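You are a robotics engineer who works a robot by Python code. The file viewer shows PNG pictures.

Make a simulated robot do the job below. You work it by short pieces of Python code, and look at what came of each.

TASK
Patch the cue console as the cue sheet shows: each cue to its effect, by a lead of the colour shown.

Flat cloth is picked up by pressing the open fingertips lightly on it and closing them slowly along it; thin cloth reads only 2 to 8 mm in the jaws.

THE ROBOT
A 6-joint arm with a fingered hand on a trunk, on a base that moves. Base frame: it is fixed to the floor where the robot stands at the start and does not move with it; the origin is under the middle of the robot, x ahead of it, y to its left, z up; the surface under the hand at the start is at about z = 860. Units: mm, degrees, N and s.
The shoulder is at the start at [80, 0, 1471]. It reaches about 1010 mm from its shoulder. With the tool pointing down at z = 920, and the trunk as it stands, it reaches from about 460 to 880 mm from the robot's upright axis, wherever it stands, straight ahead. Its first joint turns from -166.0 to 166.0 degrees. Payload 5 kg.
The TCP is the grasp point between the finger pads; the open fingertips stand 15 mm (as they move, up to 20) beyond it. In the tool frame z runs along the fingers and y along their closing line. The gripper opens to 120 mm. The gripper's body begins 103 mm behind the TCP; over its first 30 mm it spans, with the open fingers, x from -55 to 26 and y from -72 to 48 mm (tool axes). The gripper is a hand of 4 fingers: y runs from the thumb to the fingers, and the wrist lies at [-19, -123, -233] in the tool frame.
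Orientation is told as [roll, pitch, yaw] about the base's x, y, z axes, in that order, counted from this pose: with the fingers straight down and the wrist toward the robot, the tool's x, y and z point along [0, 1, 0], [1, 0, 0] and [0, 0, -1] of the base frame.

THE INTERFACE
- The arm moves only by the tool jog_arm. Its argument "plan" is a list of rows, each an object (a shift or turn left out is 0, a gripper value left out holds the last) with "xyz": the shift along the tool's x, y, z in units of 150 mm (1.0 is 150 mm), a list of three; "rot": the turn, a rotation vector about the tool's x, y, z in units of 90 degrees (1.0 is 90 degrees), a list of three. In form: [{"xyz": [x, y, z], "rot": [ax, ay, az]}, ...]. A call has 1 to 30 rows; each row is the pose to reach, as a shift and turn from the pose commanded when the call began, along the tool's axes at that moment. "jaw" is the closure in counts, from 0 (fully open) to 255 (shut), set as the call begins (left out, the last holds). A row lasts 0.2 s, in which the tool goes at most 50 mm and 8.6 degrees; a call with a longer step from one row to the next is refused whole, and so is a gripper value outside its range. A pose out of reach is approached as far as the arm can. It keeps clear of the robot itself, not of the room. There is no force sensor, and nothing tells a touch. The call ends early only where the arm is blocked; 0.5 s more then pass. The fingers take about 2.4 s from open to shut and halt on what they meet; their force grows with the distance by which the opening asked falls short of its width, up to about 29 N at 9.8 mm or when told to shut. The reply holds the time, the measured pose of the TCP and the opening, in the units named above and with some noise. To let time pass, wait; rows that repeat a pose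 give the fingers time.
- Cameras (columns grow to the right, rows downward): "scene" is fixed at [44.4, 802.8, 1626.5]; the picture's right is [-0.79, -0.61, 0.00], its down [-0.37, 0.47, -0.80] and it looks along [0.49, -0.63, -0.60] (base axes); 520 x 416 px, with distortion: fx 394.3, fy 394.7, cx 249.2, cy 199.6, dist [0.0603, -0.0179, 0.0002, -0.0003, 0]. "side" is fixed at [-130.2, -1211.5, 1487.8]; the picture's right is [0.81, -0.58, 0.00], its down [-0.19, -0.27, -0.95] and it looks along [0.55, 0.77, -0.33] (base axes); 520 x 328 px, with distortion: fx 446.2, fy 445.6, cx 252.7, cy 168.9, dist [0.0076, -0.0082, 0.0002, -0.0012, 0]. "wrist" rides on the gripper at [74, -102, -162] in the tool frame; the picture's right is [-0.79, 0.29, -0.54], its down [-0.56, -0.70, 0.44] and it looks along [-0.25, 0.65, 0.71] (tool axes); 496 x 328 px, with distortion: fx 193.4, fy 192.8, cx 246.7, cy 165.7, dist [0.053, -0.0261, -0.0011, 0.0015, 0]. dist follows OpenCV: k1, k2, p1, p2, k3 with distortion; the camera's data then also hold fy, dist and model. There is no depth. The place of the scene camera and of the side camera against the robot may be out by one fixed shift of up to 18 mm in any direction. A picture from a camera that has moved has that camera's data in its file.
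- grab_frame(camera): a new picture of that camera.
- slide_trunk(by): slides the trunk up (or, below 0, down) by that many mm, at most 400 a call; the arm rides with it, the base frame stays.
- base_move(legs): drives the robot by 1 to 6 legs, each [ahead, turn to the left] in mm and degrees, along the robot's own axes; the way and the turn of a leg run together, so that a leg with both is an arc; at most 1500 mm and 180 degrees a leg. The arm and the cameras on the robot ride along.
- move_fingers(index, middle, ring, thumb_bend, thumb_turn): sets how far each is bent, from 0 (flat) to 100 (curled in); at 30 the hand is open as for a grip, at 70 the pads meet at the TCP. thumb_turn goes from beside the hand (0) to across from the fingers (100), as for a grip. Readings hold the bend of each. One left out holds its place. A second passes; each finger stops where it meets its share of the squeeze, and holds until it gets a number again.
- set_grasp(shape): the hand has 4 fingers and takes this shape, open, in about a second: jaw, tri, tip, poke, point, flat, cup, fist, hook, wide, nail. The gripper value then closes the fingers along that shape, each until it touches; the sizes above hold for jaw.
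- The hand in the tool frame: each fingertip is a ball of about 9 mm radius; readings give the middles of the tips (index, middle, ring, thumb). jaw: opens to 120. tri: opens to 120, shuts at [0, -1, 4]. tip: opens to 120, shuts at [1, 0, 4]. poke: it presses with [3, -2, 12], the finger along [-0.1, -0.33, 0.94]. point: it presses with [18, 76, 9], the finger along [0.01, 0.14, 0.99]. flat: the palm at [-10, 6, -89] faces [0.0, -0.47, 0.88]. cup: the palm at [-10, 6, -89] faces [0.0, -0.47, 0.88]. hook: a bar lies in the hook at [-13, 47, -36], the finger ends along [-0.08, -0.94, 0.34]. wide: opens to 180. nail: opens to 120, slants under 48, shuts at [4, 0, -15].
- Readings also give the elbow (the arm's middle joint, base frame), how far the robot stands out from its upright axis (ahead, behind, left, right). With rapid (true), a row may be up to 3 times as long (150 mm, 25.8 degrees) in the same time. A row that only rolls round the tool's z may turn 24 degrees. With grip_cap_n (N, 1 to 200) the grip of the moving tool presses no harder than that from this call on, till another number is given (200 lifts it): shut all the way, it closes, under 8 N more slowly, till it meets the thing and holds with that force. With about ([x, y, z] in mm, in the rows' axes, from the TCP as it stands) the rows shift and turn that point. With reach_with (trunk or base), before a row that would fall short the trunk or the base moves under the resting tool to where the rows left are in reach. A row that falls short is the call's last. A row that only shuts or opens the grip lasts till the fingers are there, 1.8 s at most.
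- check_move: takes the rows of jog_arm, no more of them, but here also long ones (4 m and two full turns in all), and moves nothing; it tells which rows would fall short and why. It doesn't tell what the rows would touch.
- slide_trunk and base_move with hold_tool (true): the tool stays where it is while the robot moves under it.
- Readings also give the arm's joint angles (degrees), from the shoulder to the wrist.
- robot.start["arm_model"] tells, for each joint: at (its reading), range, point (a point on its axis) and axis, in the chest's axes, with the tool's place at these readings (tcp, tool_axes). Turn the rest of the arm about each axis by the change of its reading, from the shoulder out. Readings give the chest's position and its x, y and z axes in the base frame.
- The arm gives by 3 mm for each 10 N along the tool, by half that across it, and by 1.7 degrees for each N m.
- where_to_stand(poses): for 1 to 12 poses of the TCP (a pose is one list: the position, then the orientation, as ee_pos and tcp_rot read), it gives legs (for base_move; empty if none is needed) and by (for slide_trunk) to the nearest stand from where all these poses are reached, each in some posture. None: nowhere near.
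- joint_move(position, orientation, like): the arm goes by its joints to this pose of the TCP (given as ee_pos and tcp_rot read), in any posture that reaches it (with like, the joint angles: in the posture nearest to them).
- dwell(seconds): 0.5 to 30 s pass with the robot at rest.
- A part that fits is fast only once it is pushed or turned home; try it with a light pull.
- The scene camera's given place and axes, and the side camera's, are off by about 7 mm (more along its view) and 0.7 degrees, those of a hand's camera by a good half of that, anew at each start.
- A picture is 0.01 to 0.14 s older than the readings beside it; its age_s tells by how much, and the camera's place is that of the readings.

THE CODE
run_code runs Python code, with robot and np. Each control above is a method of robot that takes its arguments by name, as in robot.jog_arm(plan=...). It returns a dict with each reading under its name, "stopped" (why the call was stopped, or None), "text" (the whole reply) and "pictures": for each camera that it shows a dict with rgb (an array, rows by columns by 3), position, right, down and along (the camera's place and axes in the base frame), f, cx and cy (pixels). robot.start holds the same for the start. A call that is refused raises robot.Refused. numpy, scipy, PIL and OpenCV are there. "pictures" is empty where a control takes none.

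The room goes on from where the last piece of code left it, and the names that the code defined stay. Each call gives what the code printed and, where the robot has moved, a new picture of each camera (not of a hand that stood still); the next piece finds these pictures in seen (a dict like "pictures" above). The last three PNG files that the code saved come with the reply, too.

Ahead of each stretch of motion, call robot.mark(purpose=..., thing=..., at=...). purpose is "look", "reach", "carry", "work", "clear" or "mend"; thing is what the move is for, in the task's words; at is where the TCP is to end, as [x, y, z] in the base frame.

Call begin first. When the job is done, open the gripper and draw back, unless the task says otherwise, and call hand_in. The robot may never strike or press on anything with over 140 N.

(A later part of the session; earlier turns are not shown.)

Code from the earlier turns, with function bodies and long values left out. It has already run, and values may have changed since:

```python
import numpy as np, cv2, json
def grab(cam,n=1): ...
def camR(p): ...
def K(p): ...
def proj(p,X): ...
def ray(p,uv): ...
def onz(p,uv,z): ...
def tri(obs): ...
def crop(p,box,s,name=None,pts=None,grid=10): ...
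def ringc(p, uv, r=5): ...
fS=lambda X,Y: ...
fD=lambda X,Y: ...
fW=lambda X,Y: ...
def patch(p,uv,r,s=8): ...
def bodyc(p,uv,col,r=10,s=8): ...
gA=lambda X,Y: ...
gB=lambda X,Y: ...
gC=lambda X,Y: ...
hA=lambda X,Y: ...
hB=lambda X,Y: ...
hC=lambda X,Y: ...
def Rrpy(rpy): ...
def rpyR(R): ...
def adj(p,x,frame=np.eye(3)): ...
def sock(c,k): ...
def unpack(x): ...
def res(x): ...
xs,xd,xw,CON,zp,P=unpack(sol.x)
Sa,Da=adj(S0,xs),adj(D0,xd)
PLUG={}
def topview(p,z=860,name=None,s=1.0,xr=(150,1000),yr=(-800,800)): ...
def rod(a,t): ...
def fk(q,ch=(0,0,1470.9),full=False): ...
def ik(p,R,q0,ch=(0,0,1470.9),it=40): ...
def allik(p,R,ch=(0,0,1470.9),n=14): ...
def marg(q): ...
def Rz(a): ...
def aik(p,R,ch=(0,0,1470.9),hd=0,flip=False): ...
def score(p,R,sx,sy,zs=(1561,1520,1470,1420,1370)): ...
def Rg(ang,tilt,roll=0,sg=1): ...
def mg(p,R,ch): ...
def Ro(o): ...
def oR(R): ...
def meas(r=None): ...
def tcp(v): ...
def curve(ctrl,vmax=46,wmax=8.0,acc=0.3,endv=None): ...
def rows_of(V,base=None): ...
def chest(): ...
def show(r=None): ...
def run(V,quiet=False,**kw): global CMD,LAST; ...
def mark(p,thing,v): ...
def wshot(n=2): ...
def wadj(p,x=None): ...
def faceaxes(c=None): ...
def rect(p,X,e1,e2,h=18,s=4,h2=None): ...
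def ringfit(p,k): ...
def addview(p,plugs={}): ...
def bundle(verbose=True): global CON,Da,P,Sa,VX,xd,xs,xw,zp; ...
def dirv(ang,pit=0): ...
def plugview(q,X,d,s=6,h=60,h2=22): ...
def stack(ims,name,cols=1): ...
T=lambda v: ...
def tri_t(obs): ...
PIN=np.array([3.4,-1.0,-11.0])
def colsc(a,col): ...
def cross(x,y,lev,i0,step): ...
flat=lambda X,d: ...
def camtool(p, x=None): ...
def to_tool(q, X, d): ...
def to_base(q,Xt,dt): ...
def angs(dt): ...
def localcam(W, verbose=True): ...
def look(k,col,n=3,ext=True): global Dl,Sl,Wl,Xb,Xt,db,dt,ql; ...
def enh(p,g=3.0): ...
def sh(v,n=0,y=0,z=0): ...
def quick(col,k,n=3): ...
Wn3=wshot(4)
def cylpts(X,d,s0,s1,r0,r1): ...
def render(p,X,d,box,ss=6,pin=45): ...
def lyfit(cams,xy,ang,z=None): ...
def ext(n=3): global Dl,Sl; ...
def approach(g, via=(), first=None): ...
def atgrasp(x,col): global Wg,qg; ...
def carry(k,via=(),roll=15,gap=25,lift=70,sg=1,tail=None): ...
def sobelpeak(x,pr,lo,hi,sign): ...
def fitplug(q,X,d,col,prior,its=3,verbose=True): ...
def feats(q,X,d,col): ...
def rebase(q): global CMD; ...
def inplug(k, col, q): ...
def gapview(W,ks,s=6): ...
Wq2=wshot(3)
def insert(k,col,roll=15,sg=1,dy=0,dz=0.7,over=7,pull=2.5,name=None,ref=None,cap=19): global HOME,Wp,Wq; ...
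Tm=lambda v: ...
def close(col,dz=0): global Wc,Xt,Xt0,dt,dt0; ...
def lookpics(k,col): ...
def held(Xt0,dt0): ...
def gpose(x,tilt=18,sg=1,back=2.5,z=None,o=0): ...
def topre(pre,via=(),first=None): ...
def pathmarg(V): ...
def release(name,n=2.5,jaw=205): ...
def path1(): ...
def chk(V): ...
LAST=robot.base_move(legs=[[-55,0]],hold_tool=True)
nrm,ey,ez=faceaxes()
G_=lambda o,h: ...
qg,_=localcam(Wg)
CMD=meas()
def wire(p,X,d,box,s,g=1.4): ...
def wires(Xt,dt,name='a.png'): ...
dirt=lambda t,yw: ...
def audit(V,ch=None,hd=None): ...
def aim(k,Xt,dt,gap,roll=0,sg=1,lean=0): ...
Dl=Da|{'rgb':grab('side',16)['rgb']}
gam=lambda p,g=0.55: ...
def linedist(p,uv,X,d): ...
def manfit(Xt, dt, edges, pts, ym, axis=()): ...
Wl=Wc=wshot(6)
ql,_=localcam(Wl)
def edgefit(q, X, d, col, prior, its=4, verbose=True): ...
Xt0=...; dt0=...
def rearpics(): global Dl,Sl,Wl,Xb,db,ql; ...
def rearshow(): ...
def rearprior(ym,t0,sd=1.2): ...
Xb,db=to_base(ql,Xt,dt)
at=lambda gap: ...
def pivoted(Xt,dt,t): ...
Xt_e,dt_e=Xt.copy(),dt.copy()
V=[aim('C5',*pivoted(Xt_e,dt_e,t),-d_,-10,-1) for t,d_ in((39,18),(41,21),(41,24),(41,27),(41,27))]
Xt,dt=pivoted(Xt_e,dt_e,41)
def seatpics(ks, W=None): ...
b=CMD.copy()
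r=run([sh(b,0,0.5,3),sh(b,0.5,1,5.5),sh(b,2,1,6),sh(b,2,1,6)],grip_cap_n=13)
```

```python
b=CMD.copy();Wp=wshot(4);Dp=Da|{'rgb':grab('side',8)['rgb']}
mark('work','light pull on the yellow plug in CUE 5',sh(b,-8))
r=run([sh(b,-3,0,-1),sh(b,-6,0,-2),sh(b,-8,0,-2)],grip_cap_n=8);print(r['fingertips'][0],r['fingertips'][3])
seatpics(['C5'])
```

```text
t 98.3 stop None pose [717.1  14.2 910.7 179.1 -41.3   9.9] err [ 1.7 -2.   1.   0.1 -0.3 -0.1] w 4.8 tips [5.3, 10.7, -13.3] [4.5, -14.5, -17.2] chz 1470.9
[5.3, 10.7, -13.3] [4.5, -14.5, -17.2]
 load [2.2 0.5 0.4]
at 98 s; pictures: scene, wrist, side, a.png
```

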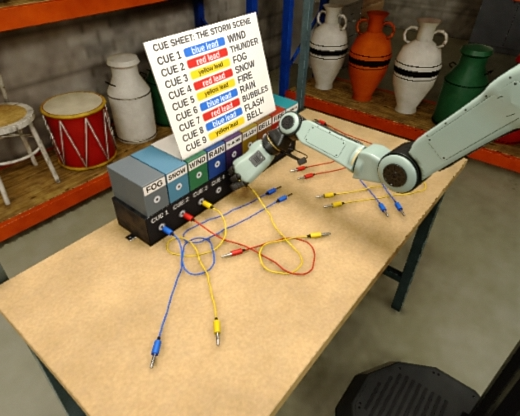

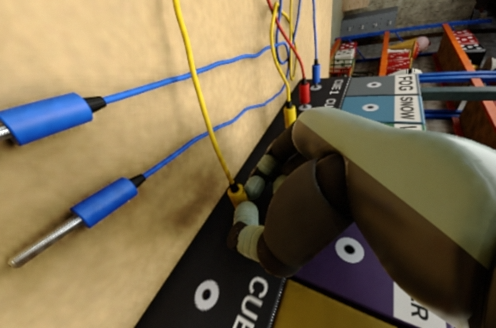

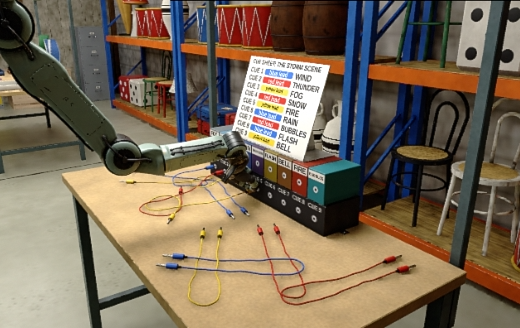

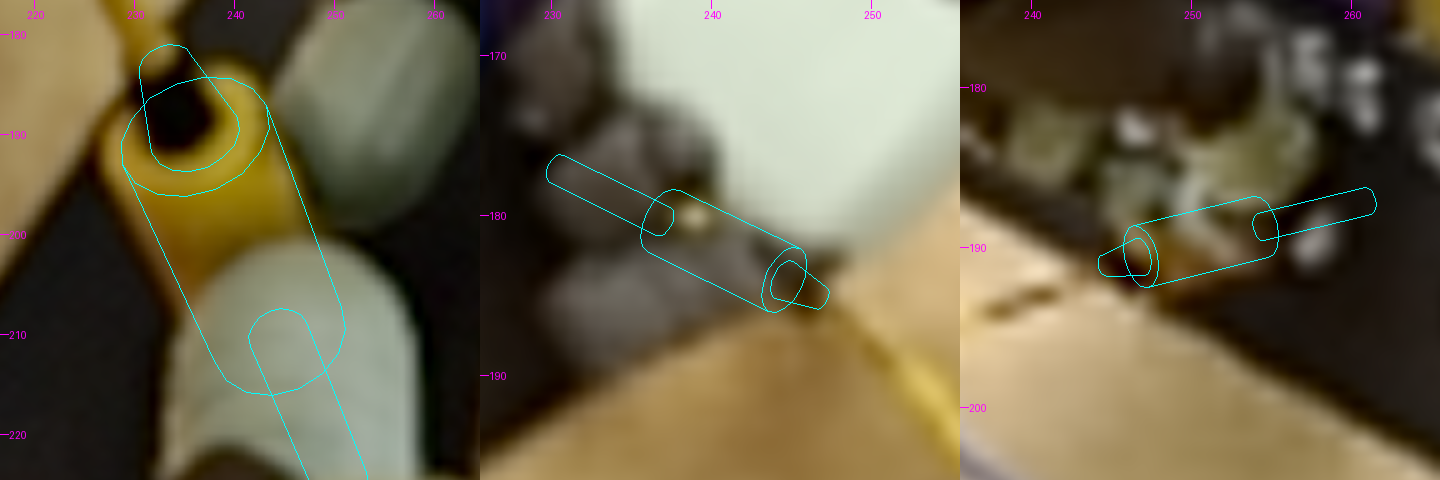

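```python
b=sh(CMD,-2,0,1);mark('mend','yellow lead plug in CUE 5',sh(b,-60,0,50));run([CMD+[0,0,1,0,0,0],b],jaw=200,quiet=True)
Xp=np.array([5.5,-2.3,-11.0]);dp=np.array([np.cos(np.radians(18)),0,np.sin(np.radians(18))])
g=aim('C5',Xp,dp,-16,15)
V=curve([CMD,sh(CMD,-20,0,25),sh(CMD,-95,0,65)+[0,0,0,-25,12,-5],[600,15,965,88,0,0],sh(g,-90,0,60)+[0,0,0,25,0,-5],sh(g,-25,0,32),sh(g,-8,0,14)])
V=np.r_[V,[sh(g,-4,0,7),sh(g,-1,0,2),g]];print(audit(V),chk(V))
mark('mend','yellow lead plug in CUE 5',g)
r=run(V)
Wg=wshot(3);q,_=localcam(Wg);print(inplug('C5','y',q),inplug('C3','y',q),(to_base(q,PIN,nrm)[0]-CMD[:3]).round(1))
Xf,df=fitplug(q,sock(CON,'C5')-29*nrm,nrm,'y',lambda X,d:[((X+(sock(CON,'C5')-X)@d*d)-sock(CON,'C5'))[2]/0.3,((X+(sock(CON,'C5')-X)@d*d)-sock(CON,'C5'))@ey/0.7,d@ey/0.01,d[2]/0.05]);print(Xf-sock(CON,'C5'),df,to_tool(q,Xf,df))
ext();c=proj(Da,sock(CON,'C5'))[0];stack(gapview(Wg,['C5','C3'])+[wire(gam(Sl,0.7),sock(CON,'C5')-26.8*nrm,nrm,(228,172,258,192),16,1.1),wire(gam(Dl,0.7),sock(CON,'C5')-26.8*nrm,nrm,(236,180,266,200),16,1.1)],'a.png',2)
```

```text
rows 31 margin 26 bend 58 step 11 elbow x 223 (>15) z 1088 gap 22 qend [ -7.  34.  58. -25. -81. 108.] would fall short: row 25, 26, 27, 28, 29, 30 (row 25: joint 6 at its end (1 is at the shoulder); short by 6.0 mm and 112.0 degrees; another posture of the arm reaches the last pose; with reach_with the robot looks for a place from which the rows are in reach)
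t 107.1 stop None pose [711.   10.2 902.1  -1.3  18.   14.9] err [-0.1 -1.5 -0.8 -0.2  0.  -0.1] w 25.8 tips [4.0, 22.0, -13.9] [2.8, -22.4, -16.9] chz 1470.9
 no sockets seen
(np.float64(13.6), np.float64(-1.3333333333333333)) (np.float64(22.7), np.float64(-4.0)) [-0.1 -0.8  1.1]
 fit cost 1.3 pin n=4 rms 0.06 body n=3 w 14.9 tip nan front 15.7 rear -16.9
[-29.26   1.85  -0.89] [ 1.   -0.02  0.03] (array([ 4.55, -3.79, -8.77]), array([ 0.96, -0.  ,  0.28]))
at 107 s; pictures: scene, wrist, side, a.png
```

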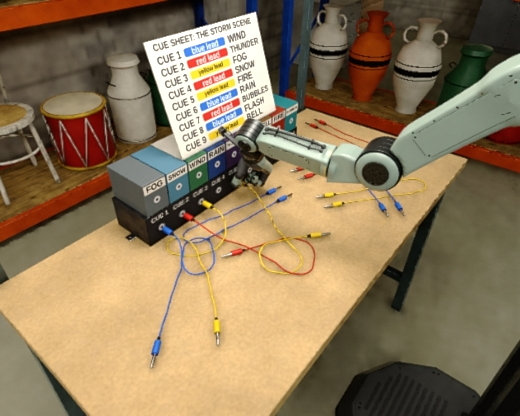

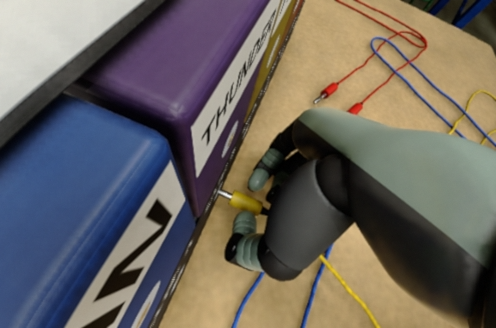

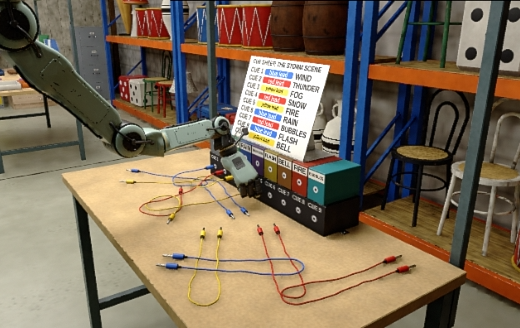

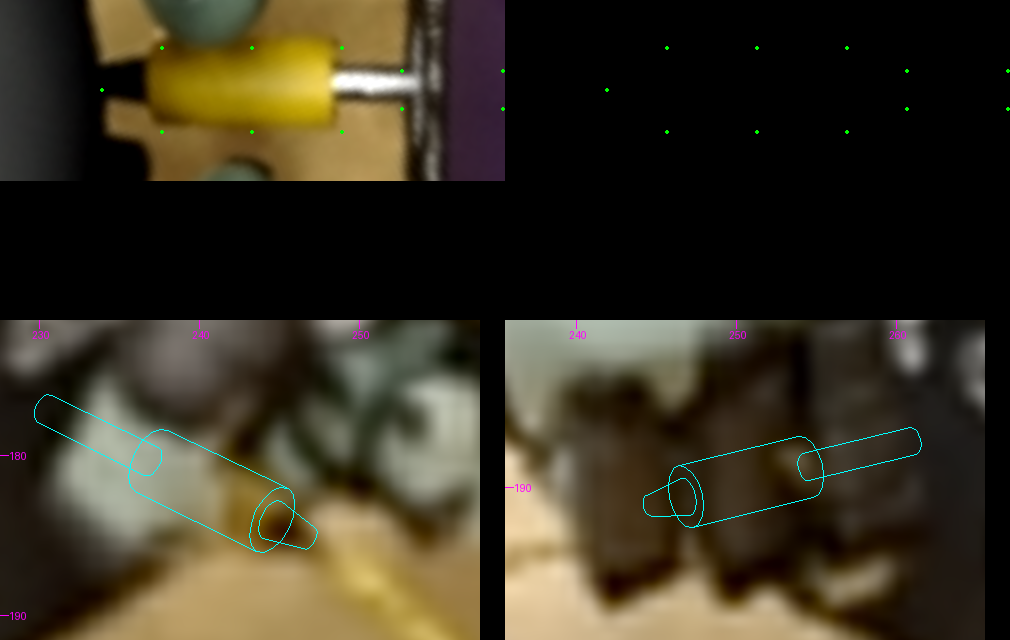

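```python
b=sh(CMD,0,0.7,-0.3);mark('work','yellow lead plug in CUE 5',sh(b,9))
r=run([b,b,b,b,sh(b,3),sh(b,6),sh(b,9),sh(b,9)],jaw=255,grip_cap_n=19);Wp=wshot(2)
print(inplug('C5','y',wadj(Wp)),(to_base(wadj(Wp),PIN,nrm)[0]-CMD[:3]).round(1))
if inplug('C5','y',wadj(Wp))[0]<13:
    b=sh(CMD,-9);mark('work','light pull on the yellow plug in CUE 5',b)
    r=run([(CMD+b)/2,b],grip_cap_n=12);Wq=wshot(2);print(inplug('C5','y',wadj(Wq)),(to_base(wadj(Wq),PIN,nrm)[0]-CMD[:3]).round(1))
    stack(gapview(Wp,['C5'])+gapview(Wq,['C5']),'a.png',2)
ext();topview(Sl,zp-4,'b.png',s=1.2,xr=(230,760),yr=(-640,620))
```

```text
t 110.1 stop None pose [716.2   9.2 903.9  -1.4  17.9  15. ] err [-3.8 -3.1  1.3 -0.3 -0.1  0. ] w 5.6 tips [7.5, 9.7, -13.9] [2.0, -16.2, -17.4] chz 1471.4
(np.float64(10.399999999999999), np.float64(0.0)) [-3.  -2.9  0.5]
t 111.0 stop None pose [711.9  10.2 905.6  -1.1  17.9  15. ] err [ 0.9 -2.3  3.   0.  -0.1  0. ] w 5.3 tips [4.8, 10.4, -13.4] [4.9, -16.4, -16.4] chz 1470.7
(np.float64(12.7), np.float64(-1.1833333333333331)) [ 1.1 -1.7  2.8]
at 111 s; pictures: scene, wrist, side, a.png, b.png
```

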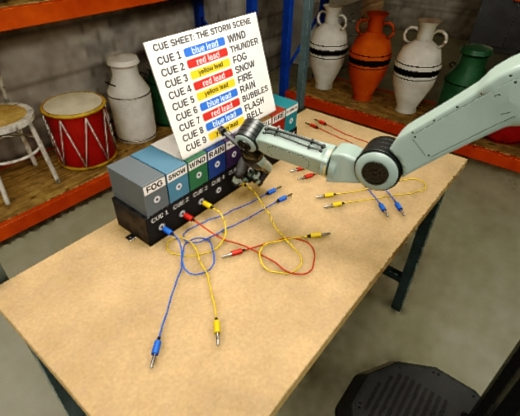

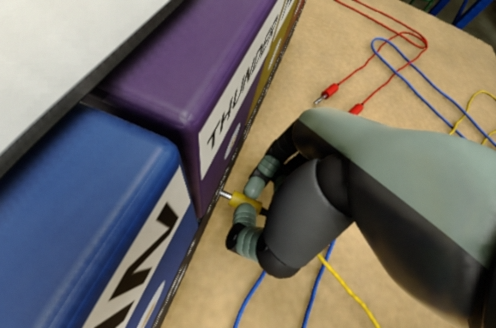

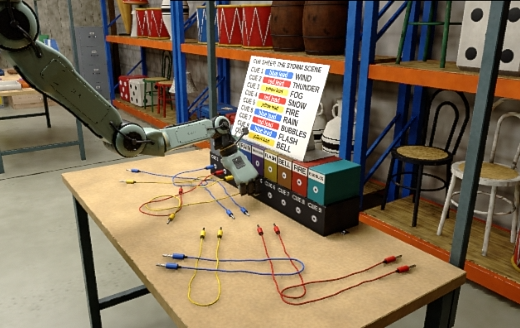

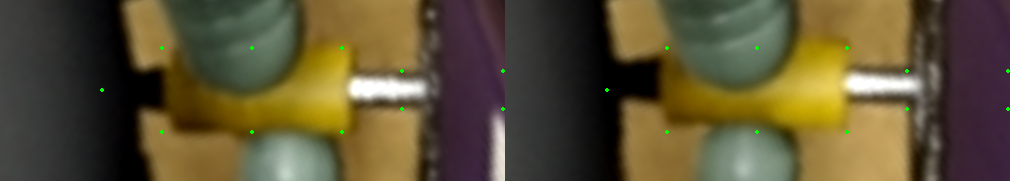

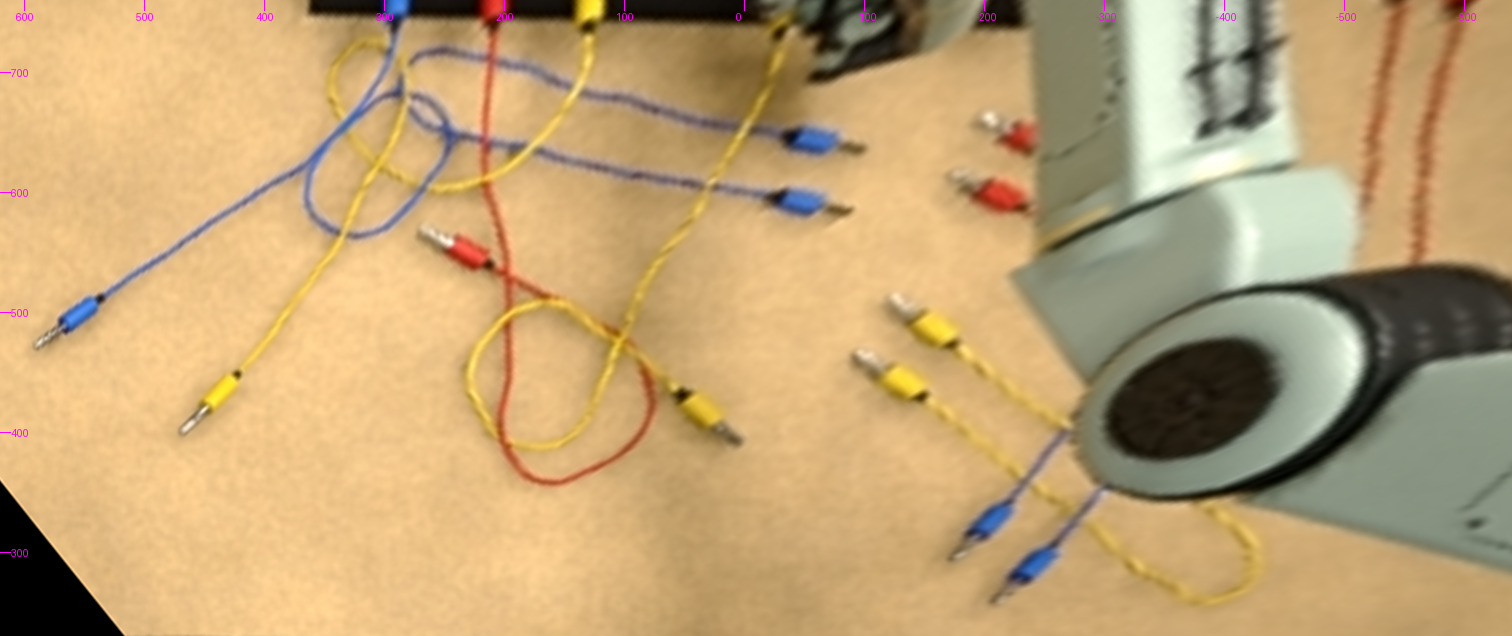

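```python
def showing(k,col,W):
    # pin length that shows, measured against the console's foot in the same picture
    q=wadj(W);X=sock(CON,k)-27.7*nrm;F=feats(q,X,nrm,col);a,_=rect(q,X,nrm,F['e2'],45,10,14);U=np.arange(-450,451)/10
    L=a.mean(2);pr=(L[:45].mean(0)+L[-45:].mean(0))/2;ue,_=sobelpeak(U,pr,F['front']+5,min(44,F['front']+22),-1)
    C=q['position'];hc=(sock(CON,k)-C)@nrm;Hh=C[2]-sock(CON,k)[2];drop=sock(CON,k)[2]-860
    par=hc*drop/(Hh+drop) if hc>0 else hc*(1058-sock(CON,k)[2])/max(C[2]-1058,1)*-1
    return round(ue+par-F['front'],1),round(hc,1)
print('C5',showing('C5','y',Wg),showing('C5','y',Wp),showing('C5','y',Wq),'C3 latched',showing('C3','y',Wq2),'C2',showing('C2','r',Wq2),showing('C2','r',Wn3))
ch=chest()[0]
for xy in((515,-35),(600,-60),(418,40)):
    print(xy,[(a,round(mg(tcp(v),Ro(v[3:]),ch))) for a in(-160,-145,-130,-90,-75,-60,-50,-40,-30,-15) for v in[gpose(np.r_[xy,a])]])
v=gpose(np.r_[418,40,-130.])
for b_ in((-55,0,1471),(-55,0,1561),(-55,-250,1471),(-55,-250,1561),(-55,-200,1530),(0,-250,1561)):
    print(b_,aik(tcp(v),Ro(v[3:]),np.array(b_,float)))
```

```text
C5 (np.float64(13.8), np.float64(11.6)) (np.float64(11.2), np.float64(4.6)) (np.float64(12.4), np.float64(10.5)) C3 latched (np.float64(11.2), np.float64(4.2)) C2 (np.float64(10.7), np.float64(4.2)) (np.float64(11.6), np.float64(12.4))
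(515, -35) [(-160, 11), (-145, -99), (-130, -99), (-90, -1), (-75, -4), (-60, -2), (-50, 1), (-40, 4), (-30, 8), (-15, 16)]
(600, -60) [(-160, -99), (-145, -99), (-130, -99), (-90, -99), (-75, -99), (-60, -99), (-50, 13), (-40, 14), (-30, 17), (-15, 23)]
(418, 40) [(-160, -4), (-145, -8), (-130, -11), (-90, -15), (-75, -15), (-60, -12), (-50, -10), (-40, -6), (-30, -2), (-15, 5)]
(-55, 0, 1471) [  -3.41   25.23   63.07   16.77 -125.75 -125.31]
(-55, 0, 1561) [  -3.41   31.8    35.86   14.09 -105.83 -131.38]
(-55, -250, 1471) [ -27.35   40.29   36.55   28.6  -105.95 -105.86]
(-55, -250, 1561) None
(-55, -200, 1530) None
(0, -250, 1561) [ -29.91   40.32   19.32   28.71  -89.69 -112.05]
at 111 s; pictures: none, as the robot has not moved
```

```python
r=run([sh(CMD,-2.5)]);Wq3=wshot(3);print(showing('C5','y',Wq3),inplug('C5','y',wadj(Wq3)),(to_base(wadj(Wq3),PIN,nrm)[0]-CMD[:3]).round(1),feats(camtool(Wq3),Xp,dp,'y')['front'],feats(camtool(Wq),Xp,dp,'y')['front'])
stack(gapview(Wq,['C5'],10)+gapview(Wq3,['C5'],10),'a.png',1)
```

```text
t 111.5 stop None pose [712.6  10.9 904.3  -1.   18.2  14.9] err [ 4.  -1.6  1.7  0.1  0.2 -0.1] w 6.1 tips [6.1, 10.0, -14.2] [5.9, -16.5, -16.8] chz 1470.7
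(np.float64(11.9), np.float64(10.9)) (np.float64(11.399999999999999), np.float64(-0.7999999999999998)) [ 3.5 -2.3  1.7] 16.2 15.2
at 111 s; pictures: scene, wrist, side, a.png
```

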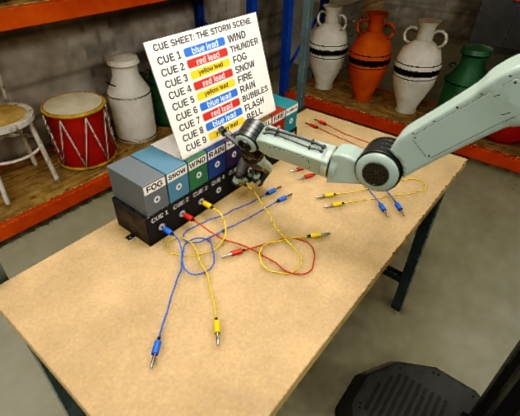

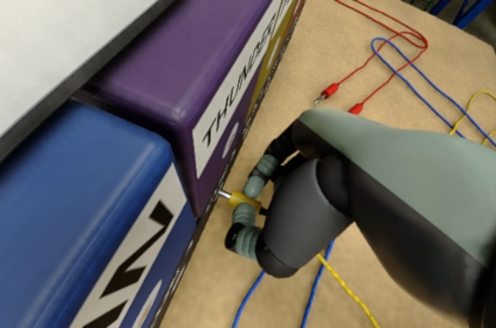

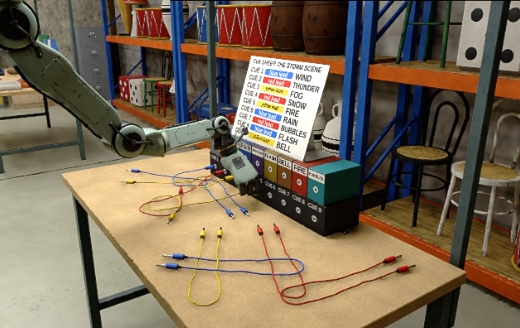

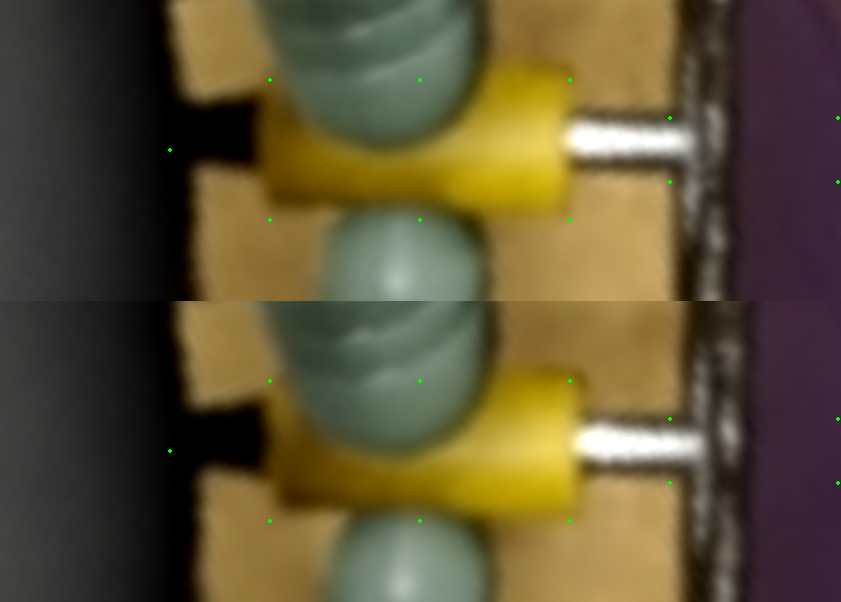

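```python
for z in(1471,1530):
  ch=np.array([-53.4,0,z])
  for xy in((478,-8),(520,-30),(560,-70),(605,-75)):
    print(z,xy,'place',[(a,round(mg(tcp(v),Ro(v[3:]),ch))) for a in(-175,-160,-30,-10,10) for v in[gpose(np.r_[xy,a],18,-1)]],'\n     pick',[(a,round(mg(tcp(v),Ro(v[3:]),ch))) for a in(-175,-160,-145,-130,-75,-60,-45,-30,-10) for v in[gpose(np.r_[xy,a])]])
  print([(k,round(mg(tcp(v),Ro(v[3:]),ch))) for k in('C4','C6','E4','E5','E3','E2','E1') for v in[aim(k,Xp,dp,-25,15)]])
```

```text
1471 (478, -8) place [(-175, 2), (-160, 8), (-30, 40), (-10, 27), (10, 15)] 
     pick [(-175, 4), (-160, 1), (-145, -1), (-130, -3), (-75, -8), (-60, -6), (-45, -2), (-30, 4), (-10, 15)]
1471 (520, -30) place [(-175, 6), (-160, 13), (-30, 40), (-10, 28), (10, 16)] 
     pick [(-175, 11), (-160, 11), (-145, -99), (-130, -99), (-75, -4), (-60, -1), (-45, 2), (-30, 8), (-10, 19)]
1471 (560, -70) place [(-175, 12), (-160, 18), (-30, 39), (-10, 28), (10, 18)] 
     pick [(-175, -99), (-160, -99), (-145, -99), (-130, -99), (-75, -4), (-60, 6), (-45, 8), (-30, 13), (-10, 24)]
1471 (605, -75) place [(-175, 19), (-160, 23), (-30, 42), (-10, 32), (10, 23)] 
     pick [(-175, -99), (-160, -99), (-145, -99), (-130, -99), (-75, -99), (-60, -99), (-45, 14), (-30, 18), (-10, 27)]
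[('C4', 34), ('C6', 37), ('E4', 20), ('E5', 21), ('E3', 21), ('E2', 24), ('E1', -99)]
1530 (478, -8) place [(-175, 10), (-160, 16), (-30, 48), (-10, 35), (10, 23)] 
     pick [(-175, 16), (-160, 15), (-145, -99), (-130, -99), (-75, -6), (-60, 4), (-45, 7), (-30, 12), (-10, 23)]
1530 (520, -30) place [(-175, 15), (-160, 21), (-30, 48), (-10, 35), (10, 24)] 
     pick [(-175, -99), (-160, -99), (-145, -99), (-130, -99), (-75, -99), (-60, 4), (-45, 12), (-30, 17), (-10, 27)]
1530 (560, -70) place [(-175, 22), (-160, 27), (-30, 48), (-10, 36), (10, 27)] 
     pick [(-175, -99), (-160, -99), (-145, -99), (-130, -99), (-75, -99), (-60, -99), (-45, 19), (-30, 22), (-10, 32)]
1530 (605, -75) place [(-175, -99), (-160, 26), (-30, 51), (-10, 40), (10, 25)] 
     pick [(-175, -99), (-160, -99), (-145, -99), (-130, -99), (-75, -99), (-60, -99), (-45, -99), (-30, 28), (-10, 36)]
[('C4', 20), ('C6', 34), ('E4', 28), ('E5', 29), ('E3', 30), ('E2', 15), ('E1', -99)]
at 111 s; pictures: none, as the robot has not moved
```

```python
ext();q=wadj(Wq3)
print(lyfit([q],*PLUG['rN1']),lyfit([Sa,Da],*PLUG['rN1']));print(lyfit([q],*PLUG['rN2']));x=lyfit([Sa,Da],*PLUG['rN2']);print(x)
CMD[:3]+=[0,-1.3,0.3];CMD[3]-=0.1
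def descend(g): return np.array([g+[0,0,h,0,0,0] for h in(14,8,3,0)])
def approach(g,via=(),first=None):
    c=[CMD]+(first if first is not None else [sh(CMD,-22,0,22),sh(CMD,-70,0,65)])+list(via)+[g+[0,0,85,0,0,0],g+[0,0,45,0,0,0],g+[0,0,23,0,0,0]]
    return np.r_[curve(c),descend(g)]
g=gpose(x,o=-3.5)
release('yellow lead plug in CUE 5',n=4,jaw=206)
V=approach(g);print(audit(V));mark('reach','red lead plug for CUE 4',g)
r=run(V);print(r['fingertips'])
Xf,df,Xt,dt=atgrasp(x,'r');stack([plugview(qg,Xf,df)],'a.png')
```

```text
[ 641.29 -230.44   64.52] [ 641.23 -229.88   63.85]
[ 592.07 -212.97   64.58]
[ 594.97 -207.12   63.33]
rows 16 margin 24 bend 64 step 13 elbow x 199 (>15) z 1083 gap 37 qend [ 29.  14.  80.  19. -58.  -2.]
t 115.9 stop None pose [ 592.9 -209.7  866.7   63.7   18.     0.3] err [ 2.2 -1.9  0.1  0.4 -0.   0.3] w 24.0 tips [3.9, 21.4, -14.9] [2.1, -20.4, -17.3] chz 1470.8
[[3.9, 21.4, -14.9], [-11.1, -3.8, -56.1], [-33.0, -9.4, -66.0], [2.1, -20.4, -17.3]]
 sockets ['C6', 'C7', 'C8', 'C9'] shift [ 0.58  0.5  -0.57 -0.03  0.01  0.01] cost 1.0
 fit cost 5.4 pin n=8 rms 0.25 body n=3 w 13.6 tip 46.3 front 15.5 rear -16.3
 plug [ 593.94 -207.59  867.17] ang 64.6 in tool [  5.62  -0.74 -11.24] [18.   -0.99]
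at 116 s; pictures: scene, wrist, side, a.png
```

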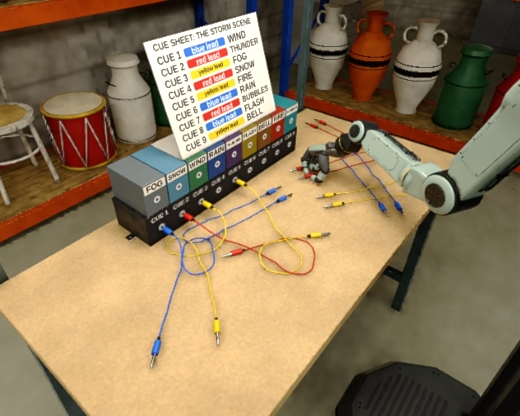

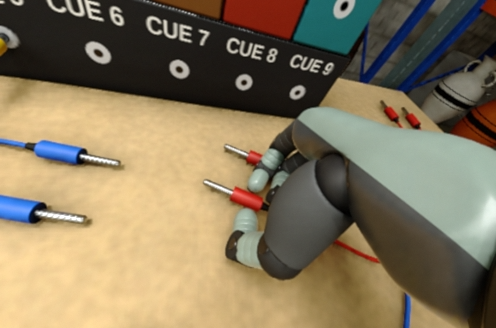

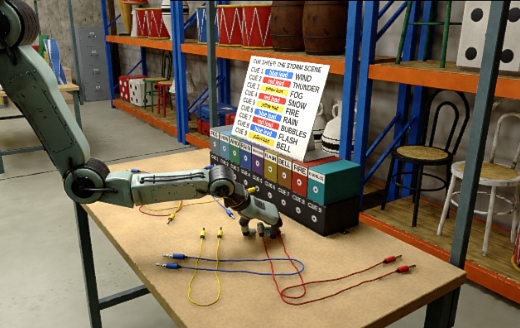

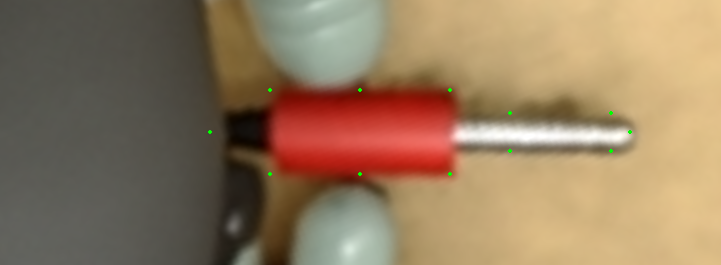

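```python
def carry(k,via=(),roll=15,gap=14,lift=70,tail=None):
    at=lambda gp:aim(k,Xt,dt,gp,roll);pi=at(gap);g=CMD.copy();e=at(gap+17)
    V=np.r_[[g+[0,0,h,0,0,0] for h in(7,15)],curve([g+[0,0,15,0,0,0],g+[0,0,lift,0,0,0]]+list(via)+(tail or [sh(e,-60,0,35),sh(e,-20,0,2)])+[e],vmax=40),[at(gap+9),at(gap+3),pi]]
    return V,pi
def lookpics(k,col):
    look(k,col);print(' hand err',(to_base(ql,PIN,nrm)[0]-CMD[:3]).round(1))
    stack([plugview(ql,Xb,db,s=6,h=75,h2=14),plugview(gam(Dl,0.6),Xb,db,s=6,h=75,h2=14),plugview(gam(Sl,0.7),Xb,db,s=6,h=75,h2=14)],'a.png')
w=close('r')
V,pi=carry('C4',[[520,-120,1030,45,18,5],[520,50,1050,12,18,12]],lift=90);print(audit(V))
if 4<w<13 and pathmarg(V)>1:
    mark('carry','red lead plug to CUE 4',pi)
    r=run(V,grip_cap_n=8);print(r['fingertips'][0],r['fingertips'][3]);lookpics('C4','r')
```

```text
fit cost 3.0 pin n=10 rms 0.14 body n=3 w 13.6 tip 46.1 front 15.5 rear -16.6
 closed w 10.4 [5.1, 11.6, -14.8] [2.5, -18.8, -17.0] in tool [  5.55  -4.41 -11.07] [18.02 -4.82] ym -4.5 hz 13.0/12.3
rows 21 margin 7 bend 59 step 12 elbow x 162 (>15) z 1070 gap 54 qend [-15.  34.  59. -26. -88. 119.]
t 122.0 stop None pose [680.6  87.5 901.8  -5.9  16.7  14.9] err [-1.6  0.9 -0.5  0.2 -0.   0. ] w 7.9 tips [5.2, 11.4, -15.7] [3.2, -16.2, -16.9] chz 1470.8
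[5.2, 11.4, -15.7] [3.2, -16.2, -16.9]
 sockets ['C4', 'E4'] shift [-0.06  0.82  0.15 -0.06 -0.03 -0.  ] cost 0.9
 fit cost 1.1 pin n=11 rms 0.08 body n=2 w 13.5 tip 45.5 front 15.7 rear -16.1
 in hand [  6.06  -5.01 -10.96] [18.04 -6.18] tip rel socket (n,y,z) [-15.05   1.37   0.43] yaw,pitch [1.63 0.31]
 hand err [-1.6 -0.4 -0. ]
at 122 s; pictures: scene, wrist, side, a.png
```

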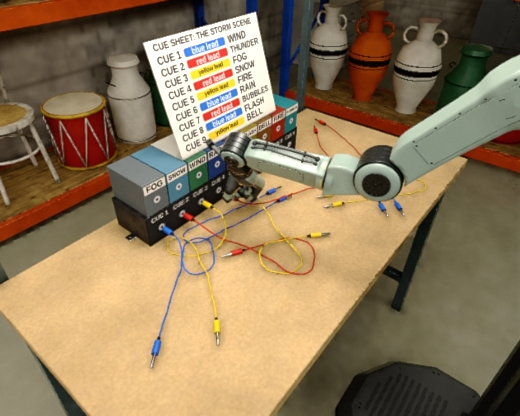

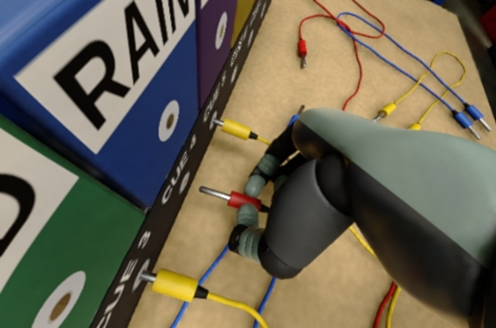

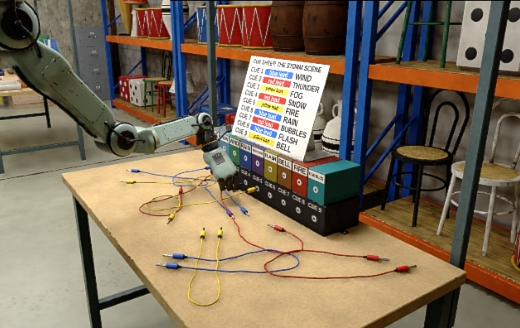

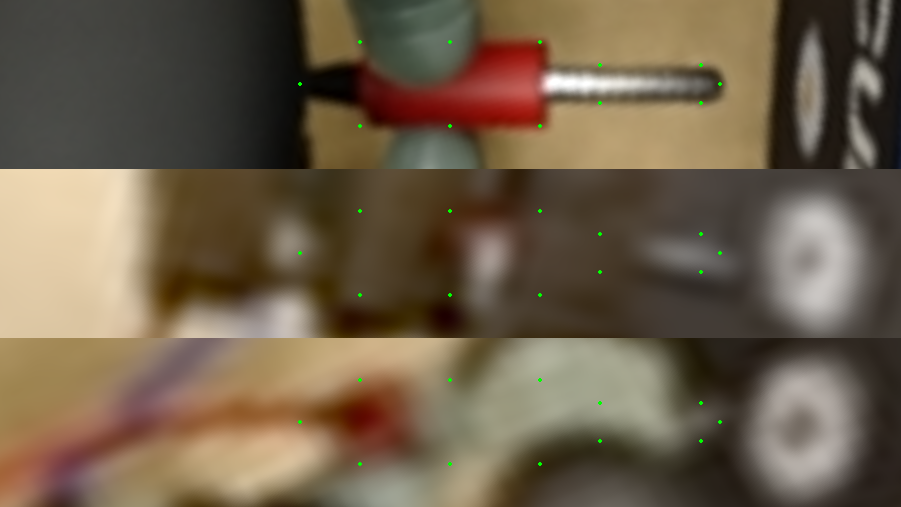

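```python
def sideprof(C=None,us=(33,37,41)):
    C=C or Dl;Xb,db=to_base(ql,Xt,dt);e2=np.cross(Xb-C['position'],db);e2/=np.linalg.norm(e2);a,_=rect(C,Xb,db,e2,60,1,9)
    print(' v   ',np.arange(-9,10));[print(' u=%d'%u,a[:,60+u].mean(1).round().astype(int)) for u in us]
def refit(col,k,obs):
    # obs: (camera, u along the plug, v across it, sigma), measured in the strip drawn from the present estimate
    global Xt,dt,Xb,db
    Xb,db=to_base(ql,Xt,dt);O=[]
    for C,u,v,sg in obs:
        e2=np.cross(Xb-C['position'],db);e2/=np.linalg.norm(e2);O.append((C,proj(C,Xb+u*db+v*e2)[0],sg))
    def prior(X,d):
        a,b=to_base(ql,X,d)
        return [(X[1]-Xt0[1])/0.9,(X[2]-Xt0[2])/0.9,(d[1]-dt0[1])/0.04,(np.arctan2(d[2],d[0])-np.arctan2(dt0[2],dt0[0]))/0.025]+[linedist(C,uv,a,b)[0]/sg for C,uv,sg in O]
    Xt,dt=fitplug(camtool(Wl),Xt,dt,col,prior);Xb,db=to_base(ql,Xt,dt);e=Xb+45*db-sock(CON,k)
    print(' in hand',Xt,angs(dt),'tip rel socket',np.array([e@nrm,e@ey,e@ez]))
Dl=Da|{'rgb':grab('side',14)['rgb']};sideprof()
```

```text
v    [-9 -8 -7 -6 -5 -4 -3 -2 -1  0  1  2  3  4  5  6  7  8  9]
 u=33 [24 26 26 27 27 29 34 39 43 41 34 25 17 14 16 20 22 23 23]
 u=37 [30 30 30 27 26 27 36 49 63 68 63 47 30 17 13 16 21 23 24]
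 u=41 [29 28 27 27 27 28 34 44 55 65 65 54 39 25 14 13 16 21 23]
at 122 s; pictures: none, as the robot has not moved
```

```python
refit('r','C4',[(Dl,38,2.1,0.7)])
def insert(k,col,roll=15,dy=0,dz=0.3,over=7,pull=3,name=None,cap=19,herr=None):
    global Wp,Wq,HOME,CMD
    he=to_base(ql,PIN,nrm)[0]-CMD[:3];CMD=CMD+np.r_[he*0.6,0,0,0]
    at=lambda gap:sh(aim(k,Xt,dt,gap,roll),0,dy,dz)
    home=HOME=at(-17.5);print(' ',audit([at(-25)]))
    mark('work',name or 'plug into '+k,home)
    V=[at(g_) for g_ in (8,4,1,-2,-6,-11,-15.5,-19,-17.5-over*0.65,-17.5-over)]
    r=run(V,grip_cap_n=cap);Wp=wshot(2)
    def rep(W,tag):
        q=wadj(W);F=feats(camtool(W),Xt,dt,col);s_=showing(k,col,W)
        print(' ',tag,'slip %.1f'%(F['front']-15.7),'side',F['body'][:,1].round(1),'showing %.1f (hc %.0f) abs %.1f'%(*s_,inplug(k,col,q)[0]),'load',(to_base(q,PIN,nrm)[0]-CMD[:3]).round(1));return F,s_[0]
    F,s_=rep(Wp,'pressed');slip=F['front']-15.7
    ok=slip>-5 and inplug(k,col,wadj(Wp))[0]<13.3 and LAST['gripper_width']>3.5
    ims=gapview(Wp,[k],8)
    if ok and pull:
        b=sh(CMD,-over-pull);mark('work','light pull on the '+(name or 'plug in '+k),b)
        r=run([(CMD+b)/2,b],grip_cap_n=12);Wq=wshot(2);rep(Wq,'pulled');ims+=gapview(Wq,[k],8)
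    stack(ims,'a.png',2)
insert('C4','r',name='red lead plug in CUE 4')
ext();topview(Sl,zp-4,'b.png',s=1.2,xr=(230,760),yr=(-640,620))
```

```text
fit cost 1.5 pin n=11 rms 0.06 body n=3 w 13.5 tip 45.8 front 15.7 rear -16.2
 in hand [  5.87  -4.6  -10.24] [19.26 -5.43] tip rel socket [-15.04   0.84  -1.47]
  rows 1 margin 33 bend 45 step 0 elbow x 369 (>15) z 1192 gap 18 qend [-15.  41.  45. -27. -82. 122.]
t 125.3 stop None pose [720.1  86.6 904.6  -6.3  17.9  15. ] err [0.  1.  1.4 0.5 0.1 0.1] w 0.0 tips [6.3, 6.9, -14.8] [3.7, -11.5, -16.6] chz 1470.8
  pressed slip -4.2 side [1.6 0.6] showing 15.0 (hc -1) abs 8.9 load [ 0.4 -0.4  1. ]
at 125 s; pictures: scene, wrist, side, a.png, b.png
```

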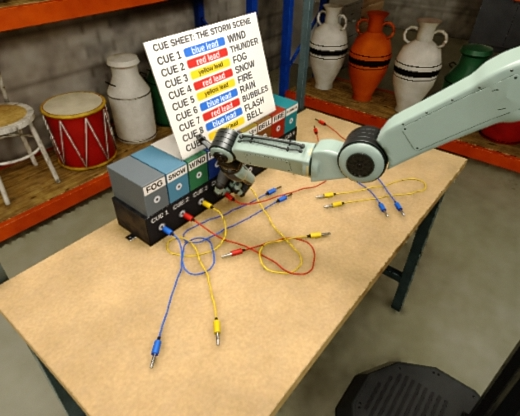

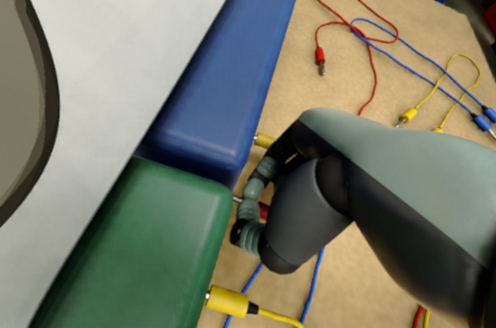

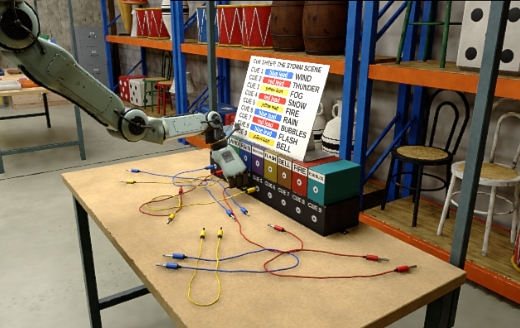

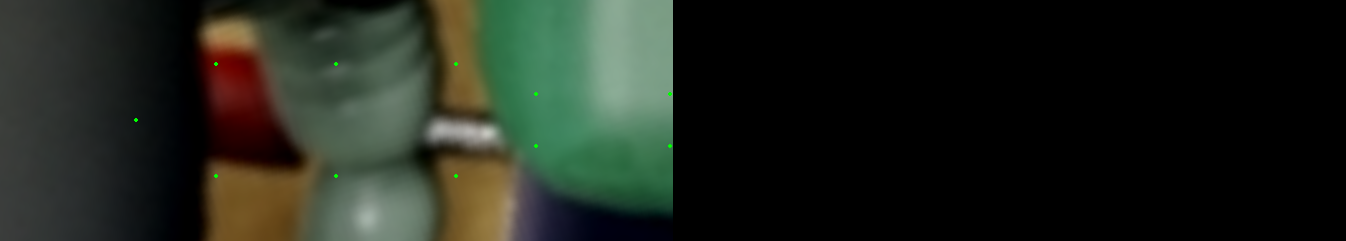

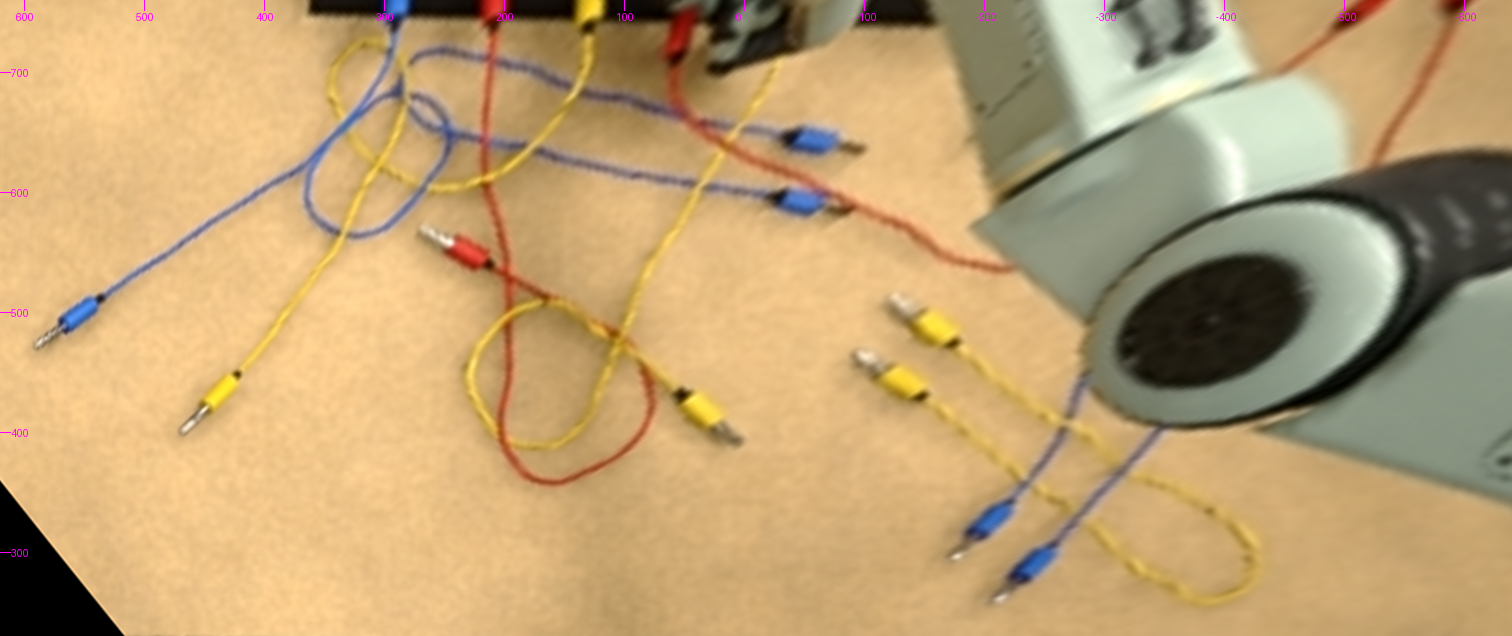

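```python
ext(8);Wl=wshot(5);ql=wadj(Wl);K4=sock(CON,'C4')
def sockplug(k,depth,yaw,pit):
    d=dirv(CON[4]+yaw,pit);return sock(CON,k)+nrm*depth/2-d*(45-depth/2),d
def three(X,d,box=(215,175,285,235),name='a.png'):
    c=proj(Sa,X)[0];e=proj(Da,X)[0]
    stack([wire(gam(ql,0.6),X,d,box,7,1.1),wire(gam(Sl,0.7),X,d,(c[0]-15,c[1]-13,c[0]+15,c[1]+13),16,1.1),wire(gam(Dl,0.7),X,d,(e[0]-15,e[1]-13,e[0]+15,e[1]+13),16,1.1)],name,3)
X,d=sockplug('C4',9,0,10);three(X,d)
topview(Dl,zp-4,'b.png',s=1.5,xr=(230,860),yr=(-680,120))
```

```text
at 125 s; pictures: a.png, b.png
```

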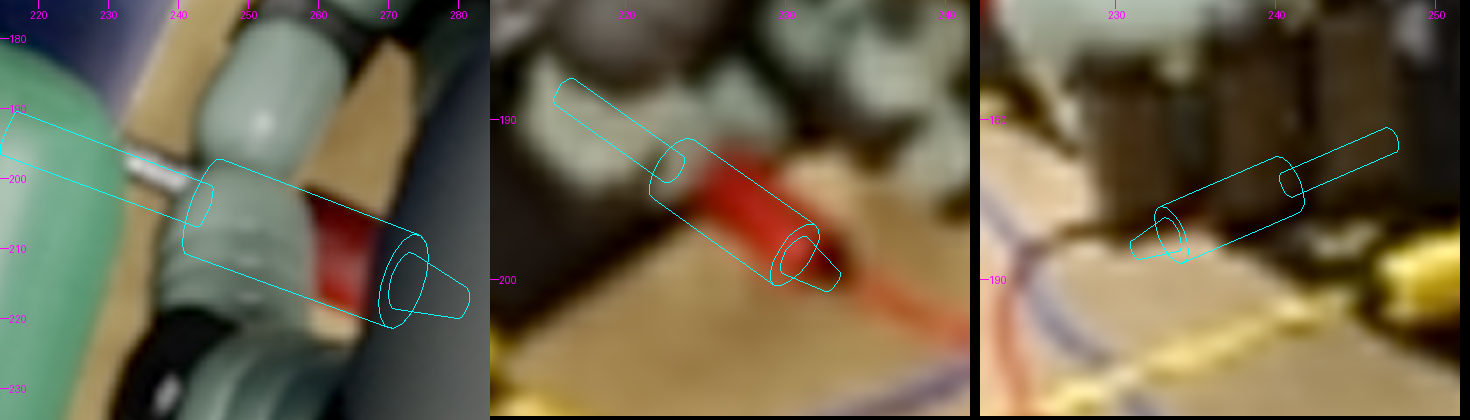

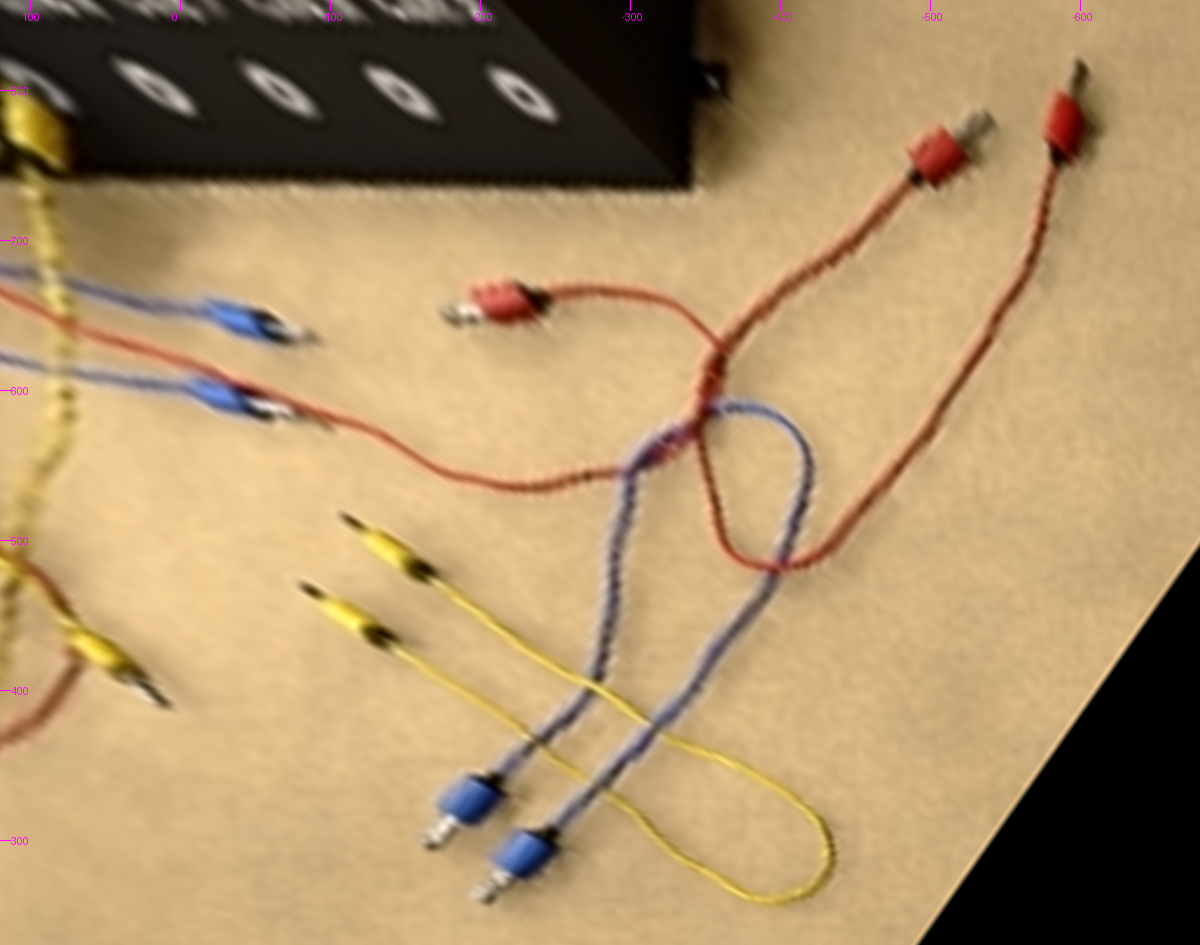

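```python
Sl=Sa|{'rgb':grab('scene',12)['rgb']};Wl=wshot(8);ql=wadj(Wl)
stack([crop(gam(ql,0.6),(228,188,272,224),16,grid=2),crop(gam(Sl,0.7),(220,187,242,205),32,grid=1)],'a.png',2)
print(inplug('C3','y',ql),inplug('C5','y',ql),to_base(ql,PIN,nrm)[0]-K4)
```

```text
(np.float64(11.7), np.float64(-1.2000000000000002)) (np.float64(12.0), np.float64(-0.21666666666666665)) [-23.09  -3.11   0.31]
at 125 s; pictures: a.png
```

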